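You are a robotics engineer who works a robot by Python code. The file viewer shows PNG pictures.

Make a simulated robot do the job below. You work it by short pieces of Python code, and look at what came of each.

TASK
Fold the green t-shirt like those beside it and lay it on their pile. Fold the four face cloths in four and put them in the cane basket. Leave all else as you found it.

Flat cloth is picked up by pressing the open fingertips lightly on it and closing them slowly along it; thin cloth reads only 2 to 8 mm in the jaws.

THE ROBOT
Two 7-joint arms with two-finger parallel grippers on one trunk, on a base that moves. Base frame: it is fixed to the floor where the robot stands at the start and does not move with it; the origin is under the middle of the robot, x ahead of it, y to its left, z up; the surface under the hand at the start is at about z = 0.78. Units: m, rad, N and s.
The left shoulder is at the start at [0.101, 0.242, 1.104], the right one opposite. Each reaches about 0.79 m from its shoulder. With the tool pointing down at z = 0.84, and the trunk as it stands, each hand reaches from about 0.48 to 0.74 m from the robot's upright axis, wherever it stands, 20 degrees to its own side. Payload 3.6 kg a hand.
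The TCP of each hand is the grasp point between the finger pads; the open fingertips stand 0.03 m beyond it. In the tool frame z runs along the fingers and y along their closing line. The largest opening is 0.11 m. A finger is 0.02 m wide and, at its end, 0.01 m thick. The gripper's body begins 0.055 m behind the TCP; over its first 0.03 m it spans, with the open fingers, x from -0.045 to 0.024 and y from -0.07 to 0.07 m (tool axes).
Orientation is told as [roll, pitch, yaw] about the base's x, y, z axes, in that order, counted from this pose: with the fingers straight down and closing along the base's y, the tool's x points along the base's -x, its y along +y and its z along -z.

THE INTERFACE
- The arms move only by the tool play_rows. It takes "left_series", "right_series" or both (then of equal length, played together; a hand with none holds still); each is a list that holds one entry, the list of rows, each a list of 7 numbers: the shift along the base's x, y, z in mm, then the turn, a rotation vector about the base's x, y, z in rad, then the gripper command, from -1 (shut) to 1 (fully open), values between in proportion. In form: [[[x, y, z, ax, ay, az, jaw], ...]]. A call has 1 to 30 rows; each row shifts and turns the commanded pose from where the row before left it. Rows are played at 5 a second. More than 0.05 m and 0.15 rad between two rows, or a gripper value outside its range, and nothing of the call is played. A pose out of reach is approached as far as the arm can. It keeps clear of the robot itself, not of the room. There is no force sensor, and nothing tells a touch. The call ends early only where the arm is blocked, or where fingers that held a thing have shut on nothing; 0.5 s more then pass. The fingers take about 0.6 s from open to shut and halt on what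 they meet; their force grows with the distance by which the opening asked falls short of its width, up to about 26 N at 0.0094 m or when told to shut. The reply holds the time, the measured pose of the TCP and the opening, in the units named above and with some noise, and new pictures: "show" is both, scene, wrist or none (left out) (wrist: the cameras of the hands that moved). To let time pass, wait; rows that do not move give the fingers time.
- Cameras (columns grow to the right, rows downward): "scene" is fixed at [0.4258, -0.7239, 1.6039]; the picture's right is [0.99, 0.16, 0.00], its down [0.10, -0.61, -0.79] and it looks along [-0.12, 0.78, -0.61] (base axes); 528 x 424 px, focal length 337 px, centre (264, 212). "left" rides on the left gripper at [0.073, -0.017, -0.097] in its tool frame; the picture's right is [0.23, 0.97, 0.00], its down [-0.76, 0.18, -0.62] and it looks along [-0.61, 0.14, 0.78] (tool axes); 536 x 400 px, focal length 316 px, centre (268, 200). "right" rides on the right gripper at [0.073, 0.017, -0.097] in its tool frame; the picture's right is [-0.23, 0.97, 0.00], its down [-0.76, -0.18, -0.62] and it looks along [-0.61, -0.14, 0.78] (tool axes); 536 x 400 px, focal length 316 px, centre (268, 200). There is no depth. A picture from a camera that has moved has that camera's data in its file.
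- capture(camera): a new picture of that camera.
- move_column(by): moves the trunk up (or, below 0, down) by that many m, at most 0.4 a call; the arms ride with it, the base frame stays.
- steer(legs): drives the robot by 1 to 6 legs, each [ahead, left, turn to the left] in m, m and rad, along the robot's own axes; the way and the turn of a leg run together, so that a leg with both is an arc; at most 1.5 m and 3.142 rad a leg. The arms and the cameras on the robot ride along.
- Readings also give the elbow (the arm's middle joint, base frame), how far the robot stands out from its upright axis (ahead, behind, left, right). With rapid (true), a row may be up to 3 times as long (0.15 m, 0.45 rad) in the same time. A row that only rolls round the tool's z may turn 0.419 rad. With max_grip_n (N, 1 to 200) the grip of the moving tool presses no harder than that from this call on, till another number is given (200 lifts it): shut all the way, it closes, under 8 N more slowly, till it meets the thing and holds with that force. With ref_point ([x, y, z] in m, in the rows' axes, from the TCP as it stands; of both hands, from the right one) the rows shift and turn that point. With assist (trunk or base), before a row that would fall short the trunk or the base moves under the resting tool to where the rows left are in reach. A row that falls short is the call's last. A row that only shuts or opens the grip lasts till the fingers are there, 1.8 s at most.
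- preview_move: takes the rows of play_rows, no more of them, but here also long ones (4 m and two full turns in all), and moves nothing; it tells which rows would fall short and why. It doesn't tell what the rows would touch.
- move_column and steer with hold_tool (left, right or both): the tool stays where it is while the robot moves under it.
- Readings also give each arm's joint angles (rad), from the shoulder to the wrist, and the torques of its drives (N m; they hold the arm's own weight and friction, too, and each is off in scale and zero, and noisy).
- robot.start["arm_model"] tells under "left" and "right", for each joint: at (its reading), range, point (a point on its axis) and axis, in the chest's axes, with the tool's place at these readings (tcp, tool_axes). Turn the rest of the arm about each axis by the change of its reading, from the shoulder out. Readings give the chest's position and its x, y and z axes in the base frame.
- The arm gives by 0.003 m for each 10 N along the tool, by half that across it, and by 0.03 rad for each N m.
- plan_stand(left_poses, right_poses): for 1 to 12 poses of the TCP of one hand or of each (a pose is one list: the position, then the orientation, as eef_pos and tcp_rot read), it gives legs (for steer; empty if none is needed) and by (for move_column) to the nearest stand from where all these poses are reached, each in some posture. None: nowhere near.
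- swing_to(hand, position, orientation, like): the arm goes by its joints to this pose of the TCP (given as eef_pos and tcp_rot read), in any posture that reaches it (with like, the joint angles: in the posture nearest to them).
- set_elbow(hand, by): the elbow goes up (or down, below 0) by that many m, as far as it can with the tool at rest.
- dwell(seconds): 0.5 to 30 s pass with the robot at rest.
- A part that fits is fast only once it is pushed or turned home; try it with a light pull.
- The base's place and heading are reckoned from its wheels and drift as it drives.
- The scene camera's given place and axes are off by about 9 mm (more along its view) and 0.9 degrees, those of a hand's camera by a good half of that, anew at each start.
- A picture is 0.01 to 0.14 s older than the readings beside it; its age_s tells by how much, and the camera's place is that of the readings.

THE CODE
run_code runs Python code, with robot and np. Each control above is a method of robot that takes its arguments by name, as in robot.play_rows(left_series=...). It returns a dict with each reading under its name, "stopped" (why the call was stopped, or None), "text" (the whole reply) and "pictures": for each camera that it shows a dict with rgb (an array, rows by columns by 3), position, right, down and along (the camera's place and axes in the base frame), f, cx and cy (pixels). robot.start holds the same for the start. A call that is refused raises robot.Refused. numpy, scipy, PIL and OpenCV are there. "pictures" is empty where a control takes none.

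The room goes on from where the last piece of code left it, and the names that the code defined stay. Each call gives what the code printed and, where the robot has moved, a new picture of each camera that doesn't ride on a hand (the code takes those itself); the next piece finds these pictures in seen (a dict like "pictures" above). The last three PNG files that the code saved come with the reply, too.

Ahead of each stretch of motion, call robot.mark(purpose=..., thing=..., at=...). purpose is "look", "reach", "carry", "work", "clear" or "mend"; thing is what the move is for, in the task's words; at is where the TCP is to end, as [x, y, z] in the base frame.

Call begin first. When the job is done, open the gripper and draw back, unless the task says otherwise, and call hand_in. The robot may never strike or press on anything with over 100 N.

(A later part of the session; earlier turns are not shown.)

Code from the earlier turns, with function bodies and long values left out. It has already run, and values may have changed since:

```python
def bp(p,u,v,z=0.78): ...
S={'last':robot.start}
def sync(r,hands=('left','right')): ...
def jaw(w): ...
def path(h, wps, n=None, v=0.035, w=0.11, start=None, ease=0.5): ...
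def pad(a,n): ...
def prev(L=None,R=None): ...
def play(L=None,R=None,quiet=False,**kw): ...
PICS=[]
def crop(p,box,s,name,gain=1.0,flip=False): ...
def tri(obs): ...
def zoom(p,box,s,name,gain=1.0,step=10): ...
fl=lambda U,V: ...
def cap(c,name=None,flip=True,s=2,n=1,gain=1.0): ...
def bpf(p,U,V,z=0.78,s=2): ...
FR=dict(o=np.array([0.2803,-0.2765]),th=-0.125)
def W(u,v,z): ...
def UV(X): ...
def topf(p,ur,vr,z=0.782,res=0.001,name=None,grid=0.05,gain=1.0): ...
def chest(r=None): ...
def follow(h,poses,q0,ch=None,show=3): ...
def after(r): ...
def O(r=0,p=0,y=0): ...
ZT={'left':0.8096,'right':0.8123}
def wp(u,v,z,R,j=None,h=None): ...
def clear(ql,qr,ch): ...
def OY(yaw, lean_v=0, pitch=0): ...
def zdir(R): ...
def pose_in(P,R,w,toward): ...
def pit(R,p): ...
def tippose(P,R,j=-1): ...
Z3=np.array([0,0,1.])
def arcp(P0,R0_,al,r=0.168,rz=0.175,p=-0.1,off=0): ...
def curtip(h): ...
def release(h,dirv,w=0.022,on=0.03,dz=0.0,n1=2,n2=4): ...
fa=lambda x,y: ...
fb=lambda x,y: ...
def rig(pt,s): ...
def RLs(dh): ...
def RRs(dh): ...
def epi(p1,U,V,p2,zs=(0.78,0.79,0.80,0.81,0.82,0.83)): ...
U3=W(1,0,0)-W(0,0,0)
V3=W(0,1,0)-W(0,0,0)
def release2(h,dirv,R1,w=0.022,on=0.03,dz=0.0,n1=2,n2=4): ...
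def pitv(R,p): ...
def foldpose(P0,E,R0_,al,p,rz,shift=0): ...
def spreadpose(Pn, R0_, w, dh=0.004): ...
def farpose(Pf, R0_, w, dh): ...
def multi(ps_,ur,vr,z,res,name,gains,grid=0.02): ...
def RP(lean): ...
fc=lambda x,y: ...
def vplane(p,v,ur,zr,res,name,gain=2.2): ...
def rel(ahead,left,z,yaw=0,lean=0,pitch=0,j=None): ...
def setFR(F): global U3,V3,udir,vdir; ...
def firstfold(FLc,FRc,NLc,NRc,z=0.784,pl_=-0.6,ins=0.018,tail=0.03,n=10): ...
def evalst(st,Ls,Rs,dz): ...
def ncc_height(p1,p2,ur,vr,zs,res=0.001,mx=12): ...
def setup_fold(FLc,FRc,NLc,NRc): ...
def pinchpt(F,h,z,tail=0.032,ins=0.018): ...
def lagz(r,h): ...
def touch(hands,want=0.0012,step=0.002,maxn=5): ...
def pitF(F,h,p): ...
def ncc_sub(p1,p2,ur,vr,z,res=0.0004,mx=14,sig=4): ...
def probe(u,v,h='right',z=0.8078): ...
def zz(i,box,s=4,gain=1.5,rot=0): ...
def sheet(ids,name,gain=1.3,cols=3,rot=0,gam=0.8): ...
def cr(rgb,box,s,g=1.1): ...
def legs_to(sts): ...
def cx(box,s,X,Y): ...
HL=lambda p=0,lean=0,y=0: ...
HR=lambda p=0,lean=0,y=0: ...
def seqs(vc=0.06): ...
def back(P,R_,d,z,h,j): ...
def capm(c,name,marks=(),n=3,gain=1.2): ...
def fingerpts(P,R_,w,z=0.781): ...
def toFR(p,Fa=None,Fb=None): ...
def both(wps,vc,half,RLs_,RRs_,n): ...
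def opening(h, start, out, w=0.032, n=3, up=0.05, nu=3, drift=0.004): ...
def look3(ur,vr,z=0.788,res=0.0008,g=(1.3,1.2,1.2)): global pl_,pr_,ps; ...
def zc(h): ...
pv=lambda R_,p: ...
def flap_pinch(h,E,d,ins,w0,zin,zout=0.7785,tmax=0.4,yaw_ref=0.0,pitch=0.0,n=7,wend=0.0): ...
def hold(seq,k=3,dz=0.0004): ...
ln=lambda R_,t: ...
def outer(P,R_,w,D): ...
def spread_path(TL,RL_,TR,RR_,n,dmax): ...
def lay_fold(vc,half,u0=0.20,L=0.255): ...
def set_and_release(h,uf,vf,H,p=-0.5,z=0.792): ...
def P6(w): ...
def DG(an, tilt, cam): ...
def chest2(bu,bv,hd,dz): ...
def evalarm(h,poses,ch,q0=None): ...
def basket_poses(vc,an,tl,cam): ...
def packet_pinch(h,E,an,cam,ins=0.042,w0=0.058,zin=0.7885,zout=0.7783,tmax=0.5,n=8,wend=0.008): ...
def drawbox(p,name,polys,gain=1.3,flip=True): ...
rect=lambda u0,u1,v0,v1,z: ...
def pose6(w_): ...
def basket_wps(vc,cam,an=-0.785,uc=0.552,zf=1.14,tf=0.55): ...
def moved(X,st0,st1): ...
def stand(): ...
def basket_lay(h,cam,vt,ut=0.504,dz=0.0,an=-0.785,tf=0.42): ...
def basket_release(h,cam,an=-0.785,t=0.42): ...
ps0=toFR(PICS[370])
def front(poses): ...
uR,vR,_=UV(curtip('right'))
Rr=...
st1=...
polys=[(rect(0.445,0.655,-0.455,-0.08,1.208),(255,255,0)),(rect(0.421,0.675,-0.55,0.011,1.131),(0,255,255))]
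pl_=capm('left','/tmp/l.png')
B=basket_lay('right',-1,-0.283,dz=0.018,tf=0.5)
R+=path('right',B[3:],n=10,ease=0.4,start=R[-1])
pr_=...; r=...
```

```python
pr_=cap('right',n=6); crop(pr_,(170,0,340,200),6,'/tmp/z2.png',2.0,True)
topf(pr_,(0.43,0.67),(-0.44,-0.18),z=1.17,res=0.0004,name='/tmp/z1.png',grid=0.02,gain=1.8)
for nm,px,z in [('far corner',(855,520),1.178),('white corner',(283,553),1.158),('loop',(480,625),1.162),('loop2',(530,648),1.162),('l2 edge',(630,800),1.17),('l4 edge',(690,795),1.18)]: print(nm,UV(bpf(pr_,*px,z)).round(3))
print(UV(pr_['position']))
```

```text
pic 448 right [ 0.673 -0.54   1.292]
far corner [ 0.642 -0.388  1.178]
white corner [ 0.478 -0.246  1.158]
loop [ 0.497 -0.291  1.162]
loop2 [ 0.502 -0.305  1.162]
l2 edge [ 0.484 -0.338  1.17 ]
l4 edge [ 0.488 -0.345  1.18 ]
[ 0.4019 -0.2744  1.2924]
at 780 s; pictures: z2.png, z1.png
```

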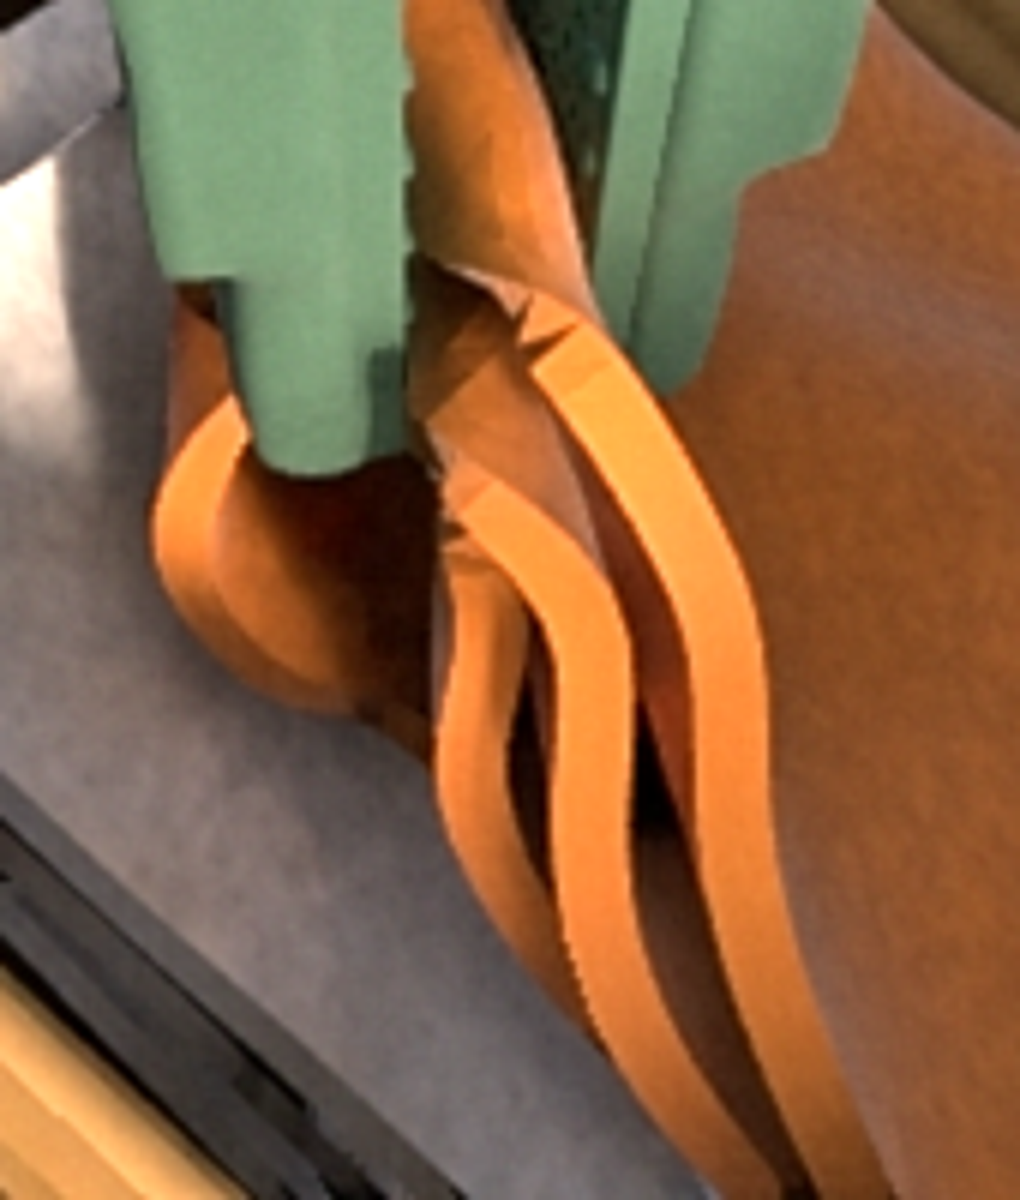

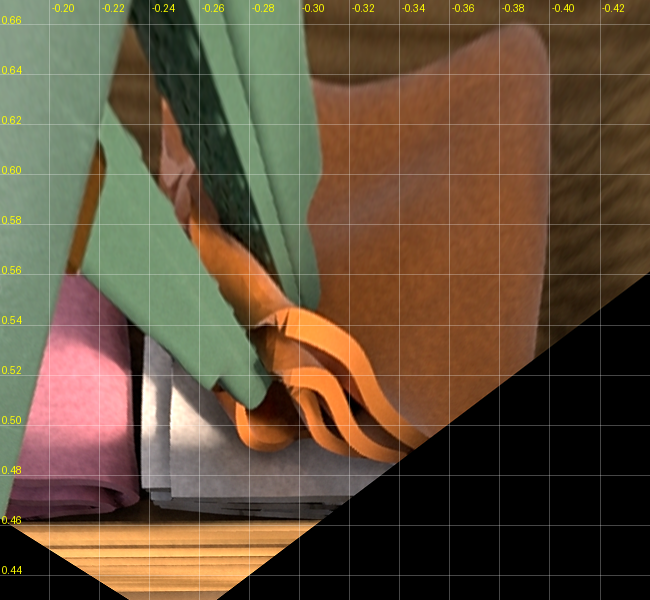

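```python
sync(S['last'])
R=path('right',[wp(0.498,-0.275,1.198,DG(-0.785,0.5,-1),-1)],n=2)
T=R[-1][0]+0.03*zdir(R[-1][1]); A=U3*np.cos(-0.785)+V3*np.sin(-0.785); R_=DG(-0.785,0.5,-1)
R+=[tippose(T-A*0.002+Z3*0.001,R_,jaw(0.02)),tippose(T-A*0.005+Z3*0.003,R_,jaw(0.031)),tippose(T-A*0.009+Z3*0.008,R_,jaw(0.04)),tippose(T-A*0.015+Z3*0.02,R_,jaw(0.044)),tippose(T-A*0.022+Z3*0.04,R_,jaw(0.05))]
R+=path('right',[wp(0.46,-0.26,1.31,DG(-0.785,0.55,-1),jaw(0.07))],n=4,start=R[-1])
r=prev(None,R)
if 'every row' in r['text']:
    robot.mark(purpose='clear',thing='orange face cloth',at=list(map(float,R[-1][0])))
    r=play(None,R)
    pr_=capm('right','/tmp/r.png',gain=1.5)
    topf(pr_,(0.40,0.70),(-0.48,-0.05),z=1.175,res=0.0006,name='/tmp/z1.png',grid=0.02,gain=1.6)
```

```text
every row is in reach
t=782.5 stopped: None
  left [0.5203 0.0704 1.1589] [ 0.007 -0.295 -0.663] open 0.0592 cmd-meas [ 0.3 -0.2  0. ] elbow [0.2219, 0.2331, 1.2879]
  right [ 0.7215 -0.5174  1.3365] [-0.548 -0.002  0.719] open 0.0703 cmd-meas [ 0.  -0.3 -0.9] elbow [0.4301, -0.62, 1.4591]
  base [0.093, -0.2991, 0.144] chest [0.1168, -0.2977, 1.305]
pic 449 right [ 0.631 -0.514  1.407]
at 783 s; pictures: scene, r.png, z1.png
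```

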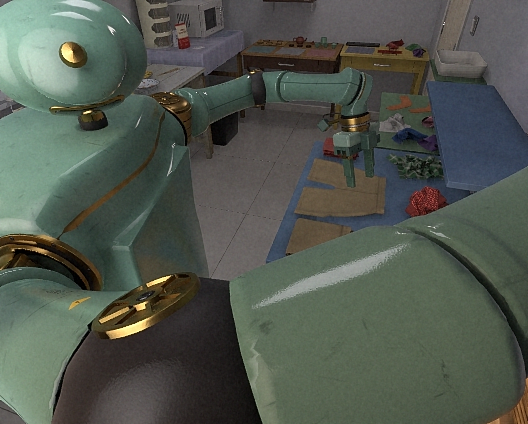

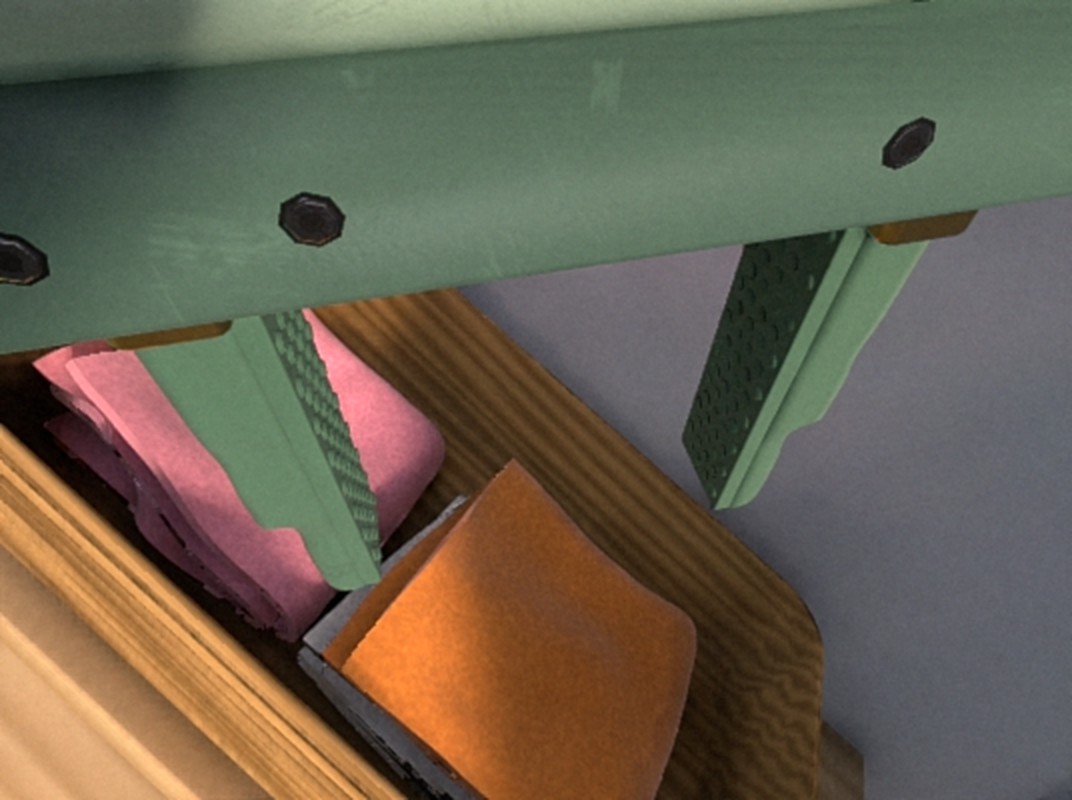

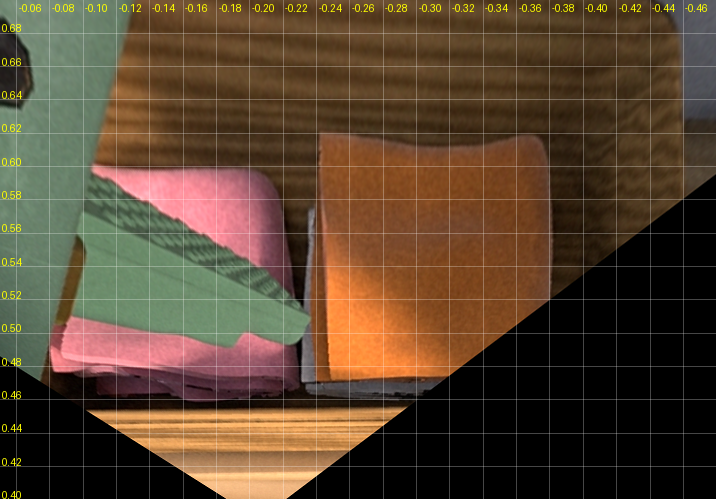

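```python
sync(S['last'])
Rr=path('right',[wp(0.36,-0.22,1.30,OY(0.55,-0.15,-0.35),jaw(0.07)),rel(0.46,-0.17,1.19,0.1,0,-0.25,jaw(0.06))],n=11)
Ll=path('left',[rel(0.46,0.2,1.17,-0.2,0,-0.25,jaw(0.07))],n=11)
r=prev(Ll,Rr); print(front(Rr))
for px,z in [((138,128),0.9),((66,102),0.76),((139,114),0.76),((204,68),0.76),((144,152),0.0),((211,157),0.0),((240,98),0.4),((222,143),0.0)]: print(px,UV(bp(ps0,*px,z)).round(2))
```

```text
every row is in reach
[0.488 0.468 0.445 0.423 0.401 0.385 0.369 0.356 0.346 0.339 0.335]
(138, 128) [-0.84  0.87  0.9 ]
(66, 102) [-1.77  1.35  0.76]
(139, 114) [-1.17  1.31  0.76]
(204, 68) [-1.2   2.34  0.76]
(144, 152) [-1.81  2.06  0.  ]
(211, 157) [-1.14  2.15  0.  ]
(240, 98) [-1.01  2.68  0.4 ]
(222, 143) [-1.15  2.45  0.  ]
at 783 s; pictures: scene
```

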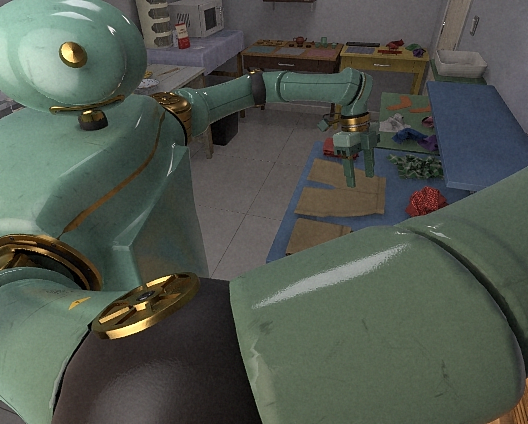

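```python
zoom(PICS[261],(0,40,260,330),4,'/tmp/z1.png',1.5,step=20)
for i,p in enumerate(PICS[225:266],225): print(i,p.get('cam'),np.round(p['position'],2),np.round(p['along'],2))
```

```text
225 left [ 0.43 -0.35  0.91] [ 0.02 -1.   -0.05]
226 right [ 0.35 -0.77  1.08] [ 0.21  0.5  -0.84]
227 right [ 0.39 -0.79  0.97] [ 0.17  0.24 -0.96]
228 left [ 0.43 -0.35  0.91] [ 0.02 -1.   -0.05]
229 right [ 0.24 -0.63  1.09] [ 0.59 -0.22 -0.78]
230 scene [ 0.43 -0.72  1.6 ] [-0.14  0.77 -0.62]
231 left [-0.34  2.62  1.13] [ 0.46  0.47 -0.76]
232 left [-0.34  2.62  1.13] [ 0.46  0.47 -0.76]
233 right [0.14 2.6  1.12] [-0.4   0.52 -0.76]
234 left [-0.34  2.62  1.13] [ 0.46  0.47 -0.76]
235 right [0.14 2.6  1.12] [-0.4   0.52 -0.76]
236 scene [ 0.43 -0.72  1.6 ] [-0.14  0.77 -0.62]
237 left [-0.27  2.92  1.  ] [ 0.62  0.07 -0.78]
238 right [0.09 2.88 0.99] [-0.59  0.21 -0.78]
239 left [-0.26  2.93  0.91] [ 0.63  0.06 -0.78]
240 right [0.09 2.88 0.91] [-0.58  0.22 -0.78]
241 left [-0.26  2.92  0.91] [ 0.62  0.06 -0.78]
242 right [0.09 2.88 0.9 ] [-0.58  0.22 -0.78]
243 left [-0.26  2.91  0.91] [ 0.63  0.06 -0.78]
244 right [0.09 2.87 0.9 ] [-0.59  0.23 -0.78]
245 left [-0.26  2.92  0.91] [ 0.62  0.05 -0.78]
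246 left [-0.26  2.9   0.91] [ 0.63  0.04 -0.78]
247 right [0.08 2.86 0.9 ] [-0.59  0.21 -0.78]
248 left [-0.26  2.91  0.91] [ 0.62  0.04 -0.78]
249 right [0.08 2.87 0.9 ] [-0.59  0.21 -0.78]
250 left [-0.26  2.91  0.91] [ 0.62  0.04 -0.78]
251 left [-0.26  2.92  0.91] [ 0.63  0.04 -0.78]
252 right [0.09 2.88 0.91] [-0.59  0.21 -0.78]
253 right [0.09 2.91 0.9 ] [-0.59  0.23 -0.78]
254 right [0.13 2.87 0.9 ] [-0.58  0.23 -0.78]
255 right [0.1  2.88 0.9 ] [-0.58  0.23 -0.78]
256 right [0.19 2.86 0.9 ] [-0.58  0.23 -0.78]
257 right [0.18 2.86 0.9 ] [-0.58  0.23 -0.78]
258 left [-0.38  2.82  0.97] [ 0.85  0.09 -0.52]
259 left [-0.38  2.82  0.97] [ 0.85  0.09 -0.52]
260 right [-0.01  2.79  0.9 ] [-0.58  0.23 -0.78]
261 scene [ 0.43 -0.72  1.6 ] [-0.14  0.77 -0.62]
262 scene [ 0.43 -0.72  1.6 ] [-0.14  0.77 -0.62]
263 left [0.38 1.52 1.13] [ 0.9  -0.1  -0.43]
264 right [0.31 1.14 1.12] [ 0.86 -0.26 -0.43]
265 left [0.19 0.11 1.13] [ 0.9  -0.1  -0.43]
at 783 s; pictures: z1.png
```

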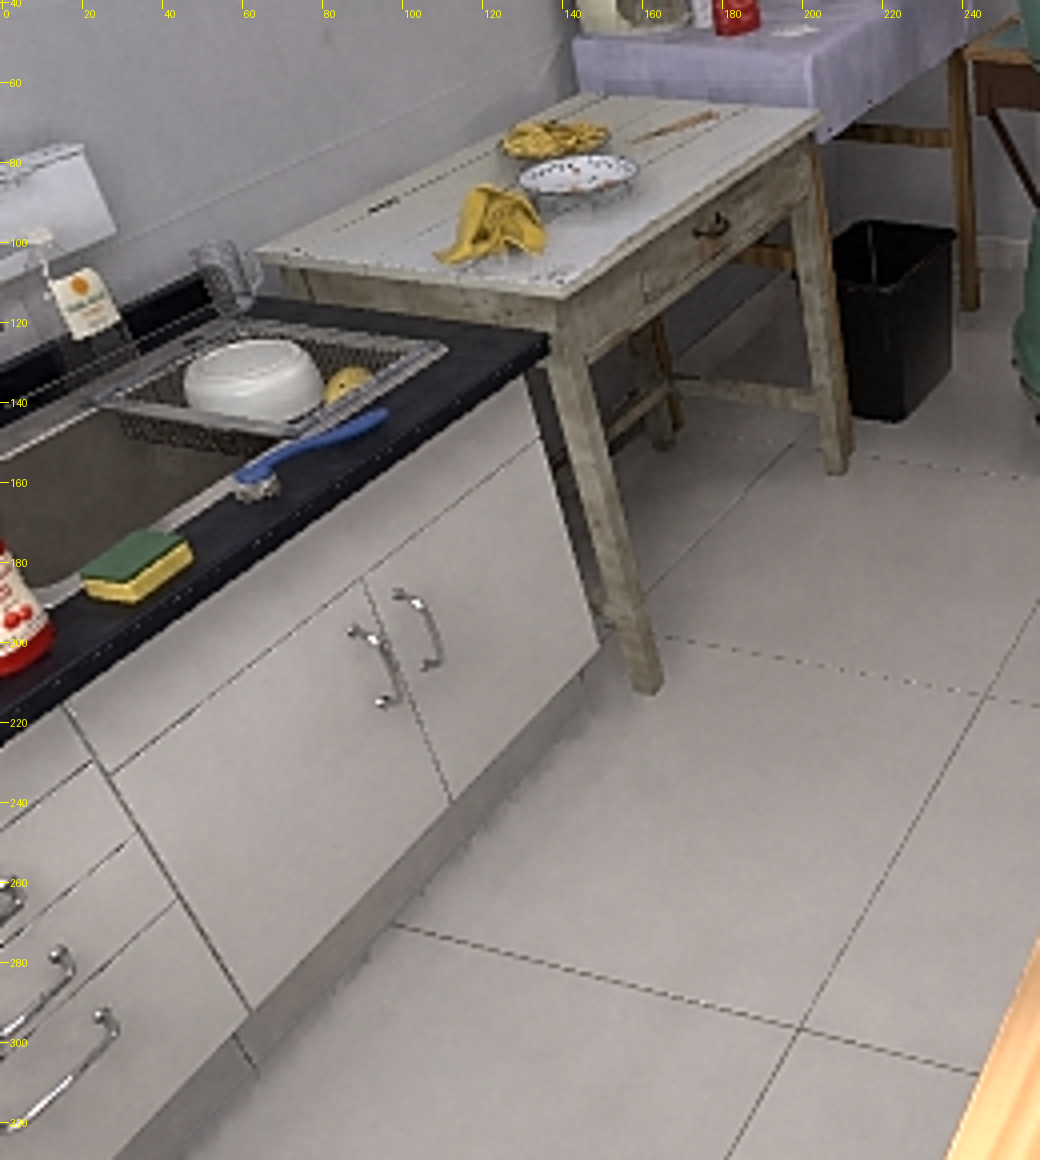

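```python
for nm,px in [('leg near',(163,213)),('leg far',(210,158)),('plinth',(146,213)),('plinth2',(28,330))]: print(nm,UV(bp(ps0,*px,0.0)).round(3))
for z in (0.74,0.78,0.80,0.82,0.84): print(z,[UV(bp(ps0,*px,z))[:2].round(2) for px in [(141,112.5),(205,68),(64,102),(136.5,123.5),(109,104.5),(136,103)]])
```

```text
leg near [-1.133  1.261  0.   ]
leg far [-1.136  2.135  0.   ]
plinth [-1.258  1.224  0.   ]
plinth2 [-1.309  0.172  0.   ]
0.74 [array([-1.2 ,  1.37]), array([-1.22,  2.41]), array([-1.83,  1.39]), array([-1.13,  1.22]), array([-1.49,  1.44]), array([-1.33,  1.51])]
0.78 [array([-1.13,  1.29]), array([-1.16,  2.28]), array([-1.74,  1.31]), array([-1.07,  1.14]), array([-1.41,  1.35]), array([-1.26,  1.42])]
0.8 [array([-1.1 ,  1.25]), array([-1.12,  2.21]), array([-1.69,  1.26]), array([-1.04,  1.1 ]), array([-1.37,  1.31]), array([-1.22,  1.38])]
0.82 [array([-1.07,  1.21]), array([-1.09,  2.15]), array([-1.64,  1.22]), array([-1.  ,  1.06]), array([-1.33,  1.26]), array([-1.19,  1.33])]
0.84 [array([-1.04,  1.17]), array([-1.06,  2.08]), array([-1.59,  1.18]), array([-0.97,  1.03]), array([-1.3 ,  1.22]), array([-1.15,  1.29])]
at 783 s; pictures: none, as the robot has not moved
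```

```python
robot.mark(purpose='clear',thing='orange face cloth',at=list(map(float,Rr[-1][0])))
r=play(Ll,Rr,max_grip_n=200)
robot.mark(purpose='reach',thing='yellow face cloth',at=list(map(float,W(-1.27,1.40,0.84))))
legs=legs_to([(-0.5,0.2,1.2),(-0.56,1.0,1.75),(-0.75,1.33,np.pi)]); print(np.round(legs,3))
r=robot.steer(legs=legs); S['last']=r; after(r); print(stand())
pl_=capm('left','/tmp/l.png'); pr_=capm('right','/tmp/r.png')
```

```text
t=785.6 stopped: None
  left [ 0.512  -0.0364  1.1987] [ 0.05  -0.25  -0.061] open 0.0712 cmd-meas [0.2 0.2 0.4] elbow [0.294, 0.1871, 1.342]
  right [ 0.5658 -0.4031  1.2186] [-0.026 -0.25   0.246] open 0.0613 cmd-meas [-0.5  0.7  0.5] elbow [0.4111, -0.675, 1.449]
  base [0.093, -0.2991, 0.144] chest [0.117, -0.2979, 1.305]
[[-0.059  0.424  0.989]
 [ 0.801  0.138  0.55 ]
 [ 0.388 -0.143  1.392]]
t=803.2 stopped: None
  left [-0.8499  0.941   1.1991] [ 0.05  -0.25   2.937] open 0.0712 cmd-meas [0. 0. 0.] elbow [-0.6672, 0.6879, 1.3419]
  right [-0.8503  1.3115  1.2188] [-0.026 -0.251 -3.039] open 0.0613 cmd-meas [0. 0. 0.] elbow [-0.6581, 1.5581, 1.449]
  base [-0.3982, 1.1428, -3.138] chest [-0.4213, 1.1429, 1.3047]
(np.float64(-0.7791631219337792), np.float64(1.3331831733543384), -3.0712036732051033)
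pic 450 left [-0.756  0.941  1.277]
pic 451 right [-0.762  1.301  1.292]
at 803 s; pictures: scene, l.png, r.png
```

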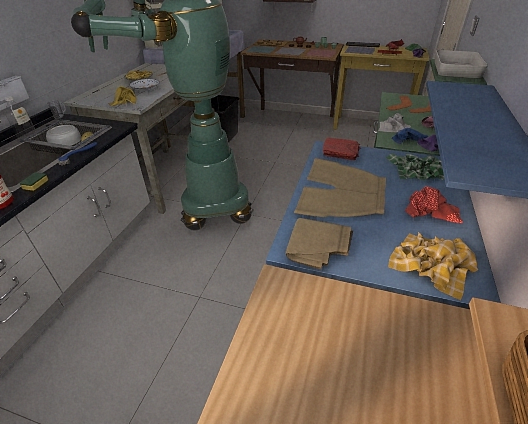

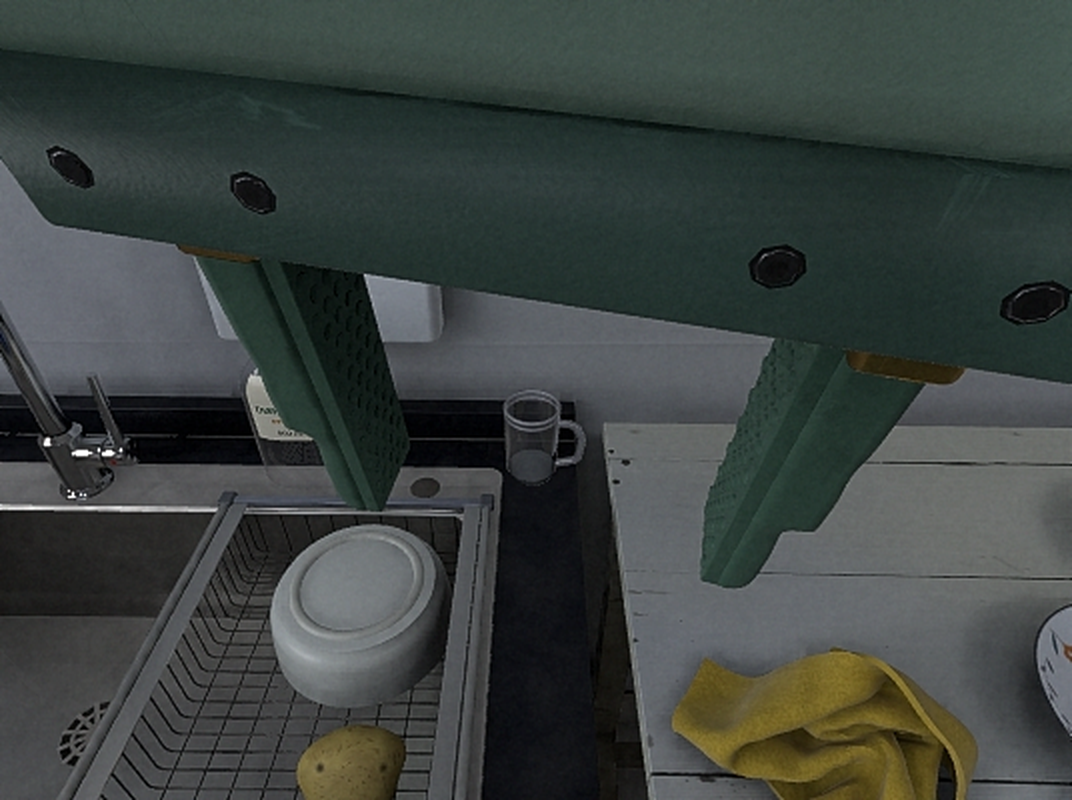

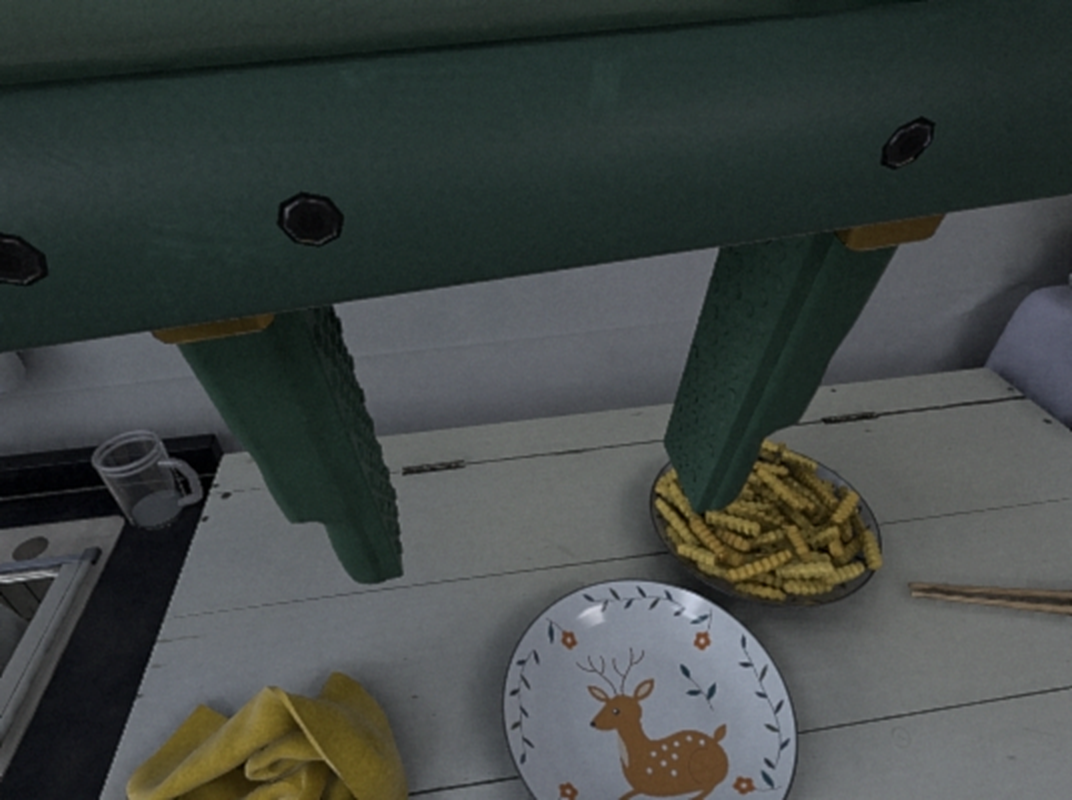

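```python
FR3=dict(FR)
for nm,a,b in [('tbl corner',(604,424),(222,455)),('screw',(626,463),(226,495)),('screw2',(616,481),(204,518)),('A',(707,659),(200,706)),('B',(673,722),(130,783)),('far',(836,649),(336,673))]:
    X,e=tri([(pl_,*fl(*a)),(pr_,*fl(*b))]); print(nm,X.round(4),UV(X).round(3),e)
for px in [(604,424),(652,795),(1000,427)]: print(bpf(pl_,*px,0.80).round(3))
for px in [(222,455),(103,797),(985,368)]: print(bpf(pr_,*px,0.80).round(3))
print(ZT)
```

```text
tbl corner [-1.3265  1.008   0.8286] [-1.696  1.137  0.829] [array([0. , 2.1]), array([-0.2, -2.1])]
screw [-1.2628  1.0278  0.8268] [-1.634  1.161  0.827] [array([0. , 2.2]), array([-0.2, -2.2])]
screw2 [-1.2323  1.0148  0.8283] [-1.603  1.15   0.828] [array([0. , 1.9]), array([-0.2, -2. ])]
A [-1.0323  1.0693  0.8327] [-1.407  1.217  0.833] [array([0.2, 1.7]), array([ 0.1, -1.8])]
B [-0.9838  1.0364  0.8314] [-1.356  1.188  0.831] [array([0.2, 2. ]), array([ 0.2, -2.1])]
far [-1.0412  1.169   0.8376] [-1.422  1.316  0.838] [array([0.3, 1.7]), array([-0.1, -1.7])]
[-1.355  1.012  0.8  ]
[-0.946  1.021  0.8  ]
[-1.369  1.493  0.8  ]
[-1.369  0.987  0.8  ]
[-0.995  1.002  0.8  ]
[-1.385  1.973  0.8  ]
{'left': 0.8096, 'right': 0.8123}
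at 803 s; pictures: none, as the robot has not moved
```

```python
FR4={'o':[-0.75,1.022],'th':np.pi+0.019}
FR.update(o=list(FR4['o']),th=FR4['th']); print(FR3,FR); print(stand())
r=robot.move_column(by=-0.15); S['last']=r; after(r)
for h in ('left','right'): print(h,UV(curtip(h)))
Rr=path('right',[wp(0.10,-0.14,1.0,O(0,-0.05,0.1),jaw(0.06))],n=7)
r=prev(None,Rr)
ch=chest(); b_=follow('right',Rr,S['last']['right_joint angles'],ch,show=0)
cl=np.round([clear(S['last']['left_joint angles'],y[0],ch) for y in b_],2).T; print(cl)
if 'every row' in r['text'] and cl.min()>0.04:
    r=play(None,Rr)
    pl_=capm('left','/tmp/l.png',gain=1.6); pr_=capm('right','/tmp/r.png',gain=1.6)
```

```text
{'o': [np.float64(0.29024002027340023), np.float64(-0.23941665551486446)], 'th': -0.06679632679489655} {'o': [-0.75, 1.022], 'th': 3.1605926535897932}
(np.float64(-0.35403156391822493), np.float64(-0.11409439841471546), -6.298592653589793)
t=805.6 stopped: None
  left [-0.85    0.9408  1.0496] [ 0.05  -0.25   2.937] open 0.0712 cmd-meas [0. 0. 0.] elbow [-0.6879, 0.675, 1.218]
  right [-0.8496  1.3112  1.0695] [-0.026 -0.251 -3.039] open 0.0613 cmd-meas [0. 0. 0.] elbow [-0.6891, 1.5751, 1.29]
  base [-0.3981, 1.1428, -3.138] chest [-0.4623, 1.1423, 1.1556]
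left [0.1091 0.0791 1.0206]
right [ 0.1016 -0.2912  1.0404]
every row is in reach
[[0.19 0.17 0.14 0.12 0.09 0.07 0.06]
 [0.16 0.15 0.15 0.14 0.14 0.14 0.14]]
t=807.5 stopped: None
  left [-0.8504  0.9411  1.0487] [ 0.05  -0.25   2.937] open 0.0712 cmd-meas [ 0.4 -0.3  0.9] elbow [-0.689, 0.6749, 1.2169]
  right [-0.8521  1.1608  1.029 ] [ 0.002 -0.047 -3.023] open 0.0613 cmd-meas [ 0.9 -0.5  1. ] elbow [-0.7631, 1.4329, 1.2831]
  base [-0.3981, 1.1428, -3.138] chest [-0.4628, 1.1425, 1.1555]
pic 452 left [-0.756  0.942  1.127]
pic 453 right [-0.781  1.153  1.119]
at 808 s; pictures: scene, l.png, r.png
```

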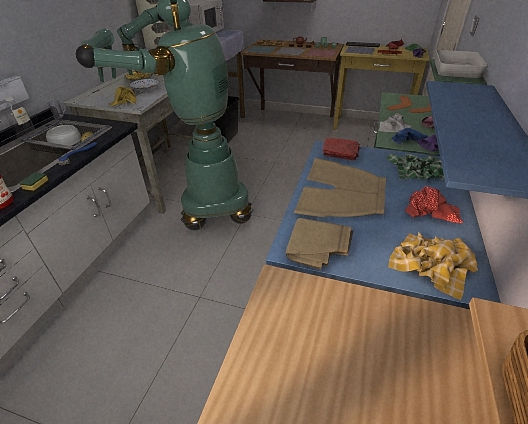

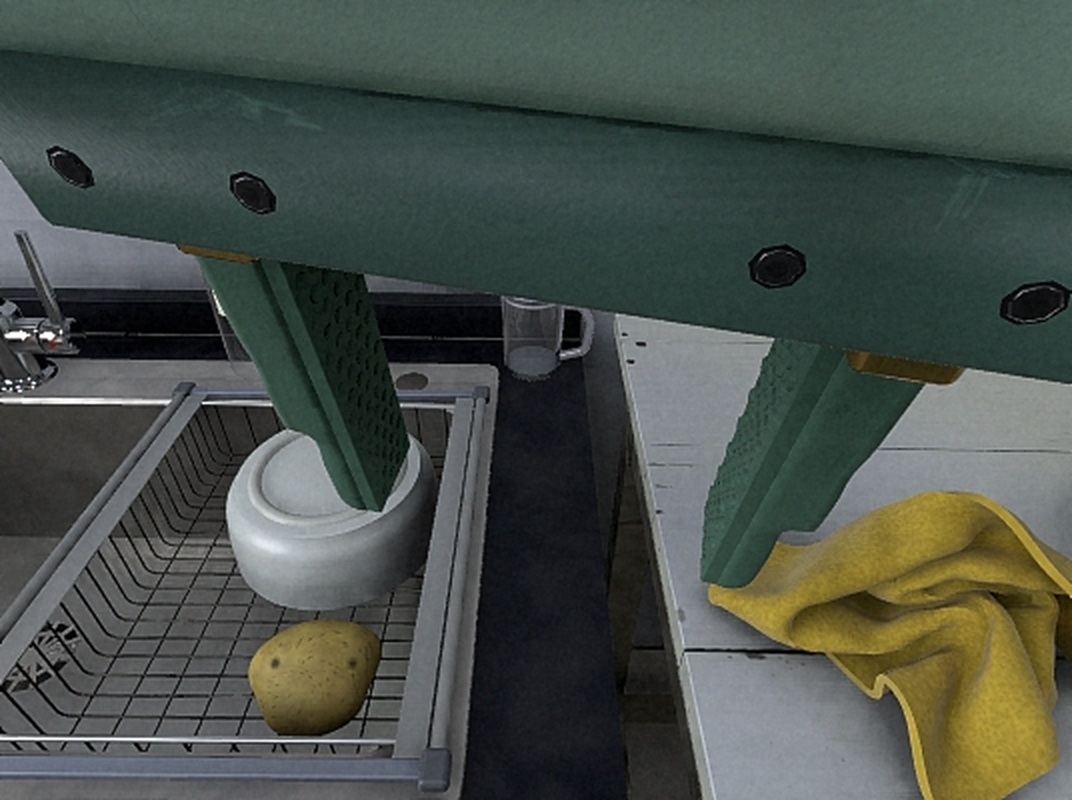

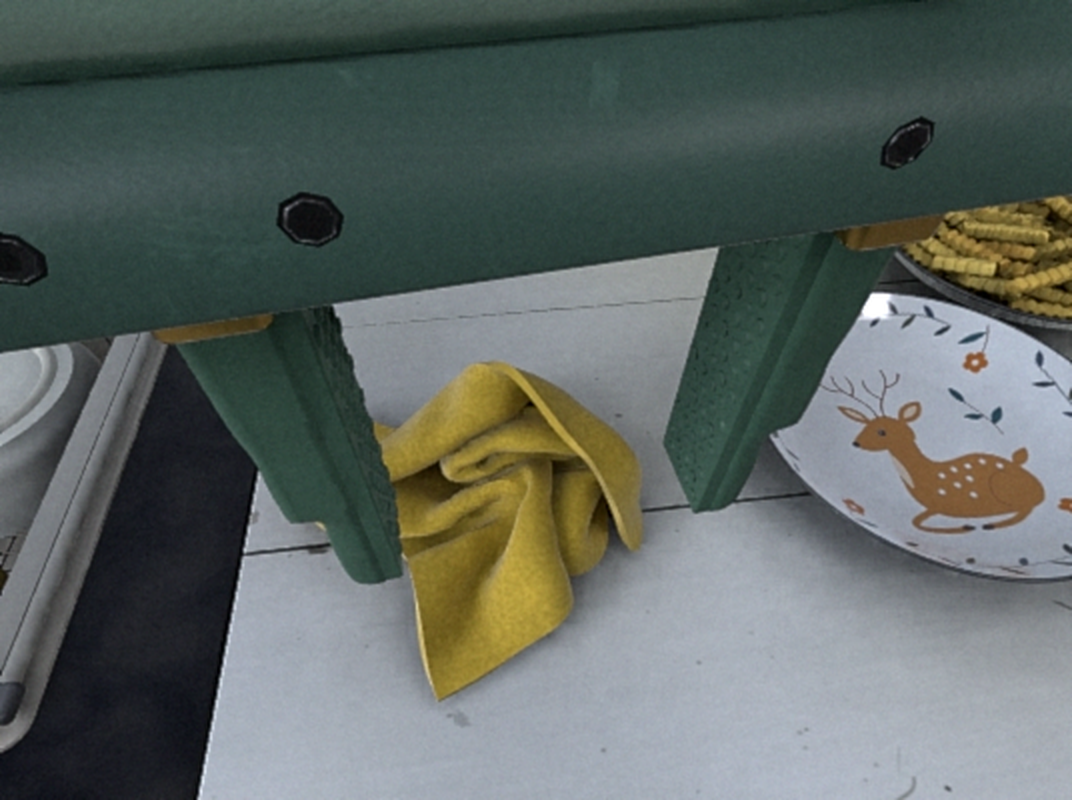

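```python
for nm,a,b in [('blob',(683,617),(254,516)),('mark',(762,657),(318,549)),('crack',(684,651),(245,553)),('fold',(1057,760),(571,607)),('kink',(880,682),(404,543))]:
    X,e=tri([(pl_,*fl(*a)),(pr_,*fl(*b))]); print(nm,UV(X).round(4),e)
X,e=tri([(PICS[450],*fl(639,640)),(pl_,*fl(659,513))]); print('spot',UV(X).round(4),e)
X,e=tri([(PICS[450],*fl(650,773)),(pl_,*fl(684,651))]); print('crack',UV(X).round(4),e)
for z in (0.83,0.84): print(z,[UV(bpf(pr_,*px,z)).round(3)[:2] for px in [(440,700),(420,620),(520,650),(571,607)]])
crop(pr_,(200,30,360,230),6,'/tmp/z2.png',1.7,True); crop(pl_,(0,0,190,170),6,'/tmp/z3.png',1.7,True)
```

```text
blob [ 0.2205 -0.0024  0.8253] [array([0.2, 3.1]), array([-0.2, -3.1])]
mark [ 0.1955 -0.0387  0.8272] [array([0.4, 2.9]), array([-0.2, -2.8])]
crack [0.2011 0.0001 0.8224] [array([0.3, 2.8]), array([-0.2, -2.7])]
fold [ 0.1482 -0.1614  0.825 ] [array([1.6, 4.1]), array([-0.7, -3.7])]
kink [ 0.1775 -0.0854  0.8451] [array([1.5, 8.1]), array([-0.6, -7.7])]
spot [ 0.3099 -0.0057  0.8081] [array([0.7, 0.2]), array([-0.8, -0.1])]
crack [ 0.2054 -0.0021  0.8107] [array([-0.4, -0.2]), array([0.6, 0.2])]
0.83 [array([ 0.116, -0.098]), array([ 0.153, -0.09 ]), array([ 0.133, -0.135]), array([ 0.15 , -0.161])]
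0.84 [array([ 0.113, -0.099]), array([ 0.149, -0.091]), array([ 0.129, -0.135]), array([ 0.146, -0.16 ])]
at 808 s; pictures: z2.png, z3.png
```

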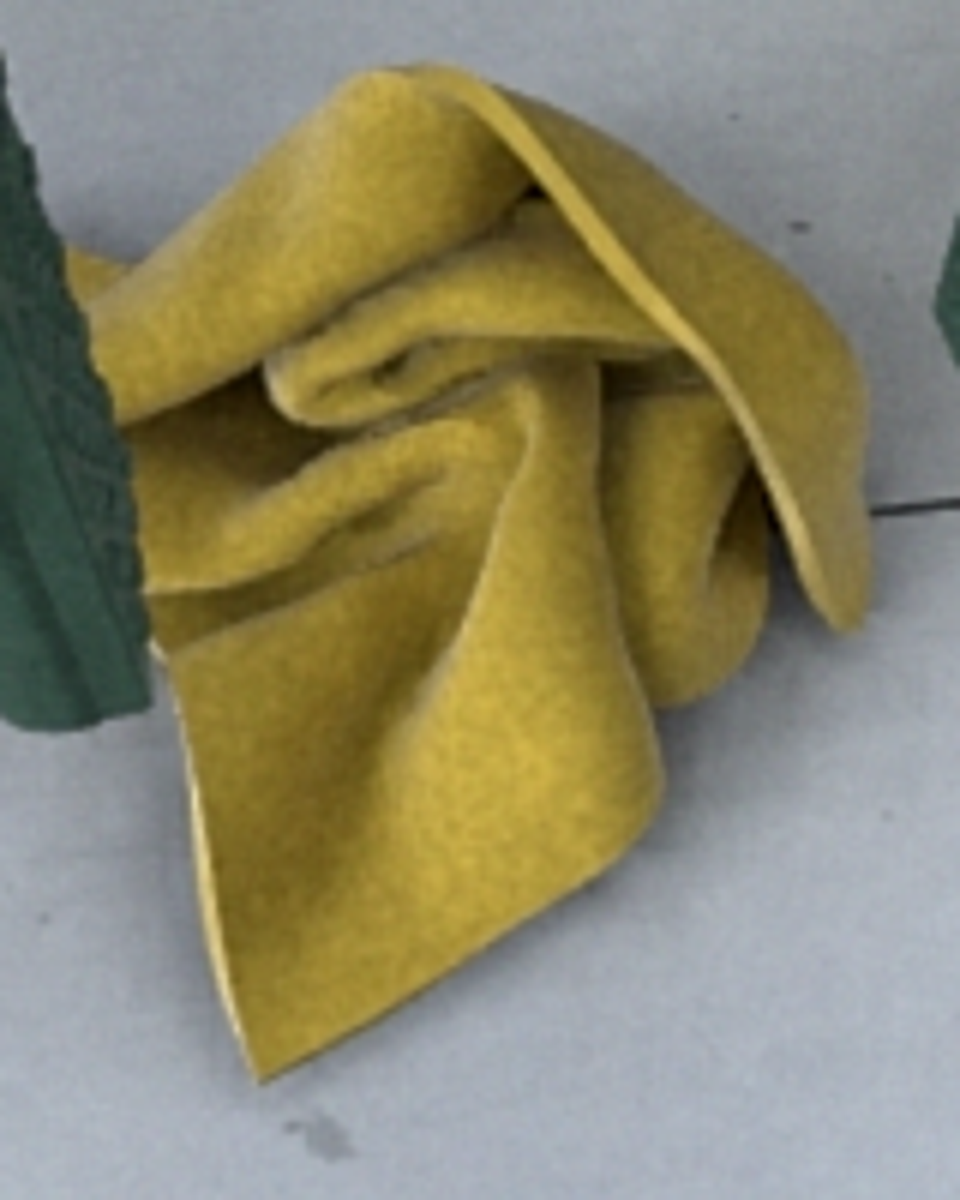

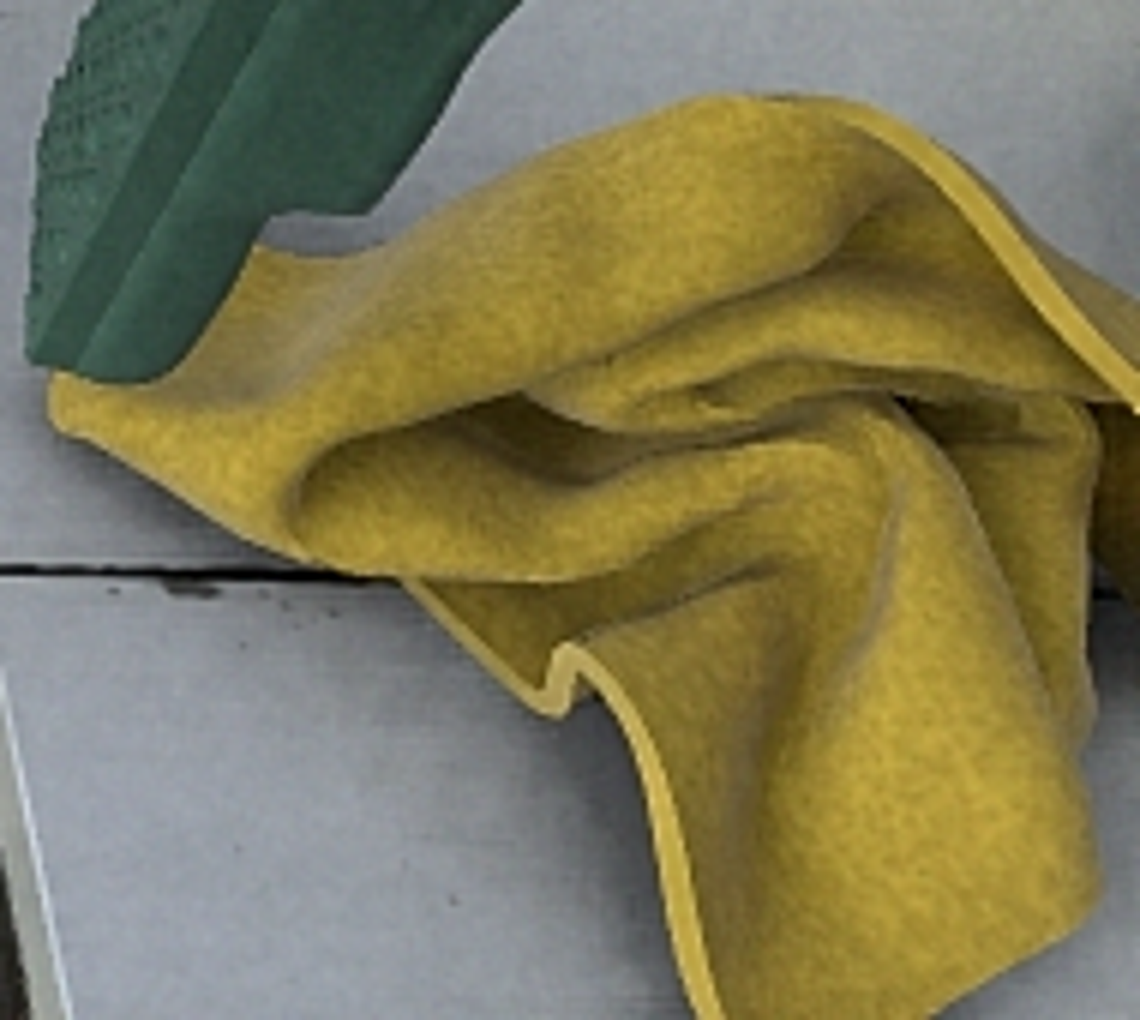

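```python
sync(S['last']); p453=pr_
ZTB=0.822
C_=np.array([0.117,-0.098]); e=np.array([0.977,0.21]); d=np.array([e[1],-e[0]]); E=C_+e*0.0145
FP,Rp0=flap_pinch('right',E,d,0.026,0.044,ZTB+0.0023,zout=ZTB-0.0002,tmax=0.3,yaw_ref=0.2,pitch=-0.08)
p0,Rr0,j0=FP[0]
Rr=path('right',[(p0+Z3*0.045,Rr0,j0)],n=12,ease=0.6)
Ll=path('left',[wp(0.15,0.17,1.04,OY(-np.pi/2,-0.95,-0.15),jaw(0.07))],n=15,ease=0.3)
r=prev(Ll,Rr+FP)
ch=chest(); a_=follow('left',Ll,S['last']['left_joint angles'],ch,show=0); b_=follow('right',pad(Rr,15),S['last']['right_joint angles'],ch,show=0)
cl=np.round([clear(x[0],y[0],ch) for x,y in zip(a_,b_)],2).T; print(cl)
if 'every row' in r['text'] and cl.min()>0.04:
    robot.mark(purpose='reach',thing='yellow face cloth',at=list(map(float,p0)))
    r=play(Ll,Rr)
    pl_=capm('left','/tmp/l.png',gain=1.6); pr_=capm('right','/tmp/r.png',gain=1.4)
```

```text
every row is in reach
[[0.07 0.08 0.1  0.12 0.14 0.15 0.16 0.17 0.18 0.19 0.2  0.21 0.22 0.22 0.23]
 [0.14 0.15 0.15 0.16 0.16 0.17 0.18 0.18 0.19 0.2  0.2  0.2  0.2  0.2  0.2 ]]
t=811.6 stopped: None
  left [-0.8931  0.8244  1.0566] [ 0.255 -0.935  1.384] open 0.0712 cmd-meas [-0.6  0.4  0.7] elbow [-0.5921, 0.608, 1.1329]
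  right [-0.8916  1.163   0.9014] [ 0.056 -0.089 -2.918] open 0.0443 cmd-meas [-0.2  0.4 -0.4] elbow [-0.7891, 1.4361, 1.1871]
  base [-0.3981, 1.1428, -3.138] chest [-0.4628, 1.1426, 1.1558]
pic 454 left [-0.877  0.704  1.055]
pic 455 right [-0.817  1.168  0.989]
at 812 s; pictures: scene, l.png, r.png
```

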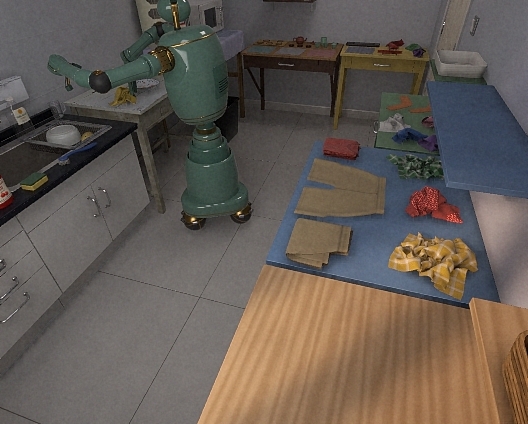

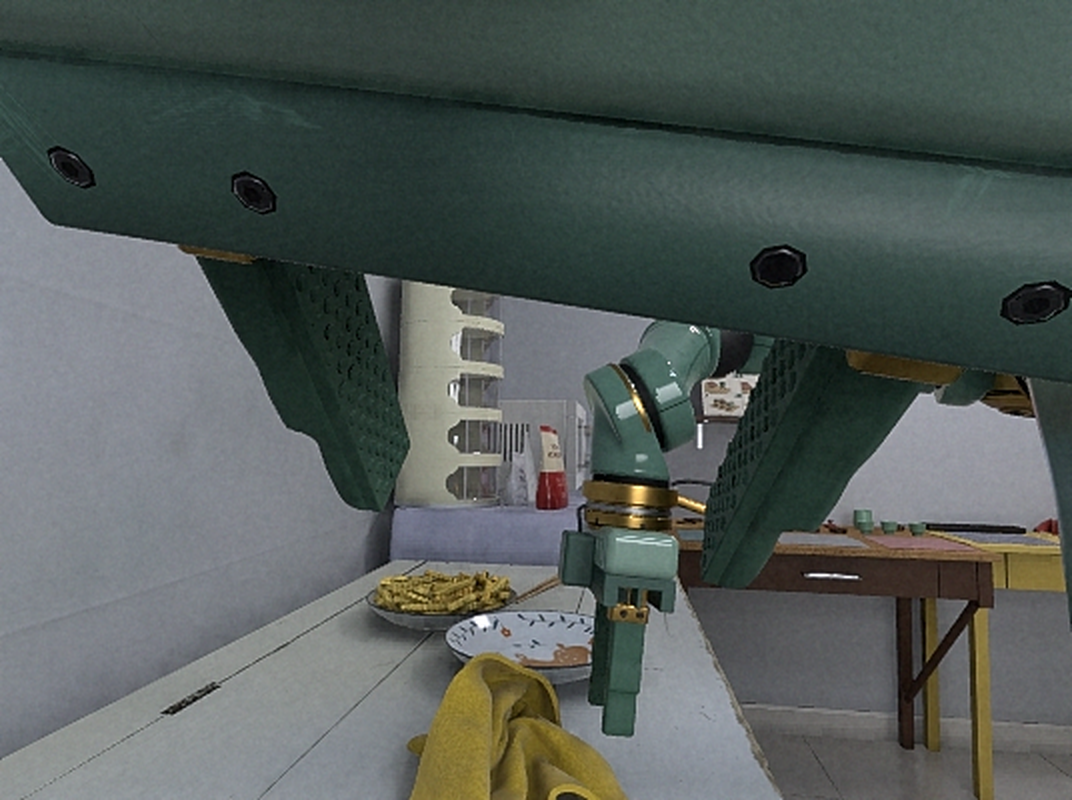

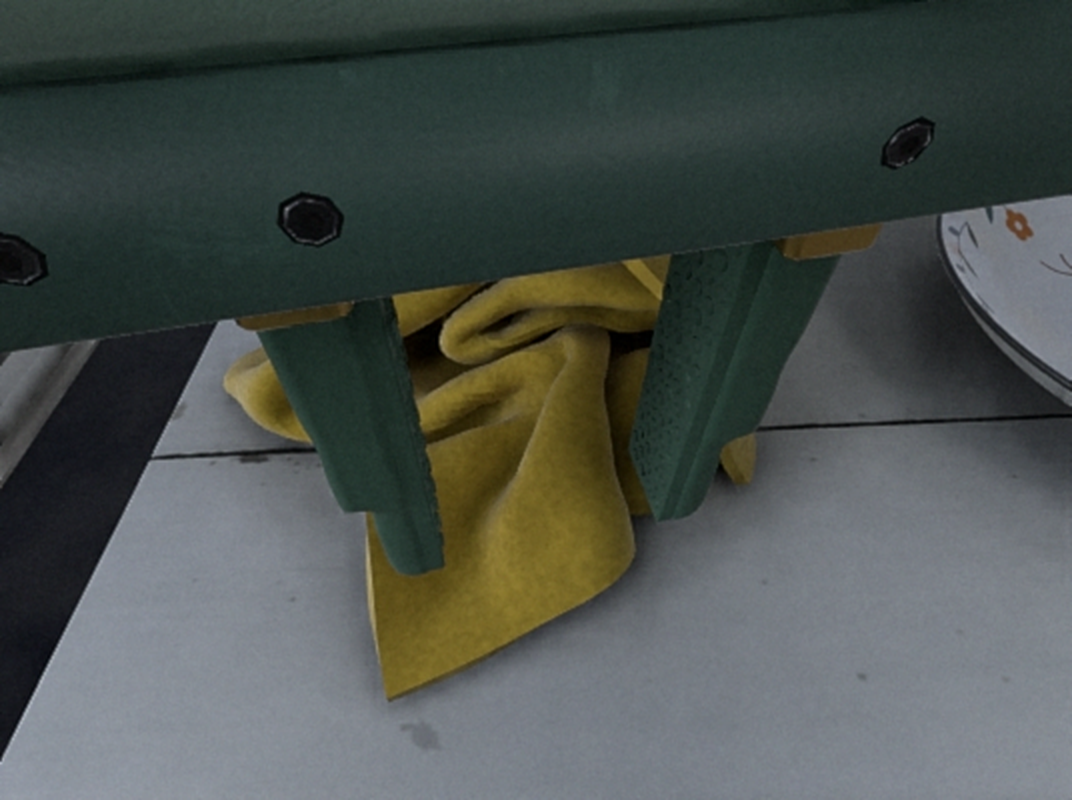

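```python
def setFR(F):
    global U3,V3
    FR.update(o=list(F['o']),th=F['th']); U3=np.array([np.cos(F['th']),np.sin(F['th']),0]); V3=np.array([-np.sin(F['th']),np.cos(F['th']),0])
setFR(FR4)
for nm,a,b in [('stain',(458,718),(421,735)),('corner',(440,701),(388,702)),('spot',(697,663),(862,677)),('spot2',(243,673),(137,661)),('crack',(245,553),(151,459)),('mark',(318,549),(252,458)),('corner2',(634,551),(741,485)),('spot3',(648,603),(763,581))]:
    X,e_=tri([(p453,*fl(*a)),(pr_,*fl(*b))]); print(nm,UV(X).round(4),e_)
print(zc('right'))
```

```text
stain [ 0.1166 -0.1029  0.8011] [array([0. , 0.2]), array([ 0. , -0.5])]
corner [ 0.121  -0.0964  0.815 ] [array([-0. ,  0.4]), array([ 0.1, -0.7])]
spot [ 0.1128 -0.2084  0.8428] [array([-0.1, -0.1]), array([0., 0.])]
spot2 [0.1607 0.0152 0.7642] [array([ 0.5, -4. ]), array([-1.5,  5.6])]
crack [0.2088 0.0035 0.8159] [array([-0.3,  0.6]), array([ 0.6, -0.8])]
mark [ 0.2057 -0.0351  0.8164] [array([-0.4,  0.7]), array([ 0.8, -0.9])]
corner2 [ 0.1732 -0.1978  0.8309] [array([-1.1, -0.4]), array([1.9, 0.7])]
spot3 [ 0.1543 -0.2033  0.8084] [array([-1.3, -1.1]), array([2.3, 1.9])]
0.0022999999999999687
at 812 s; pictures: none, as the robot has not moved
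```

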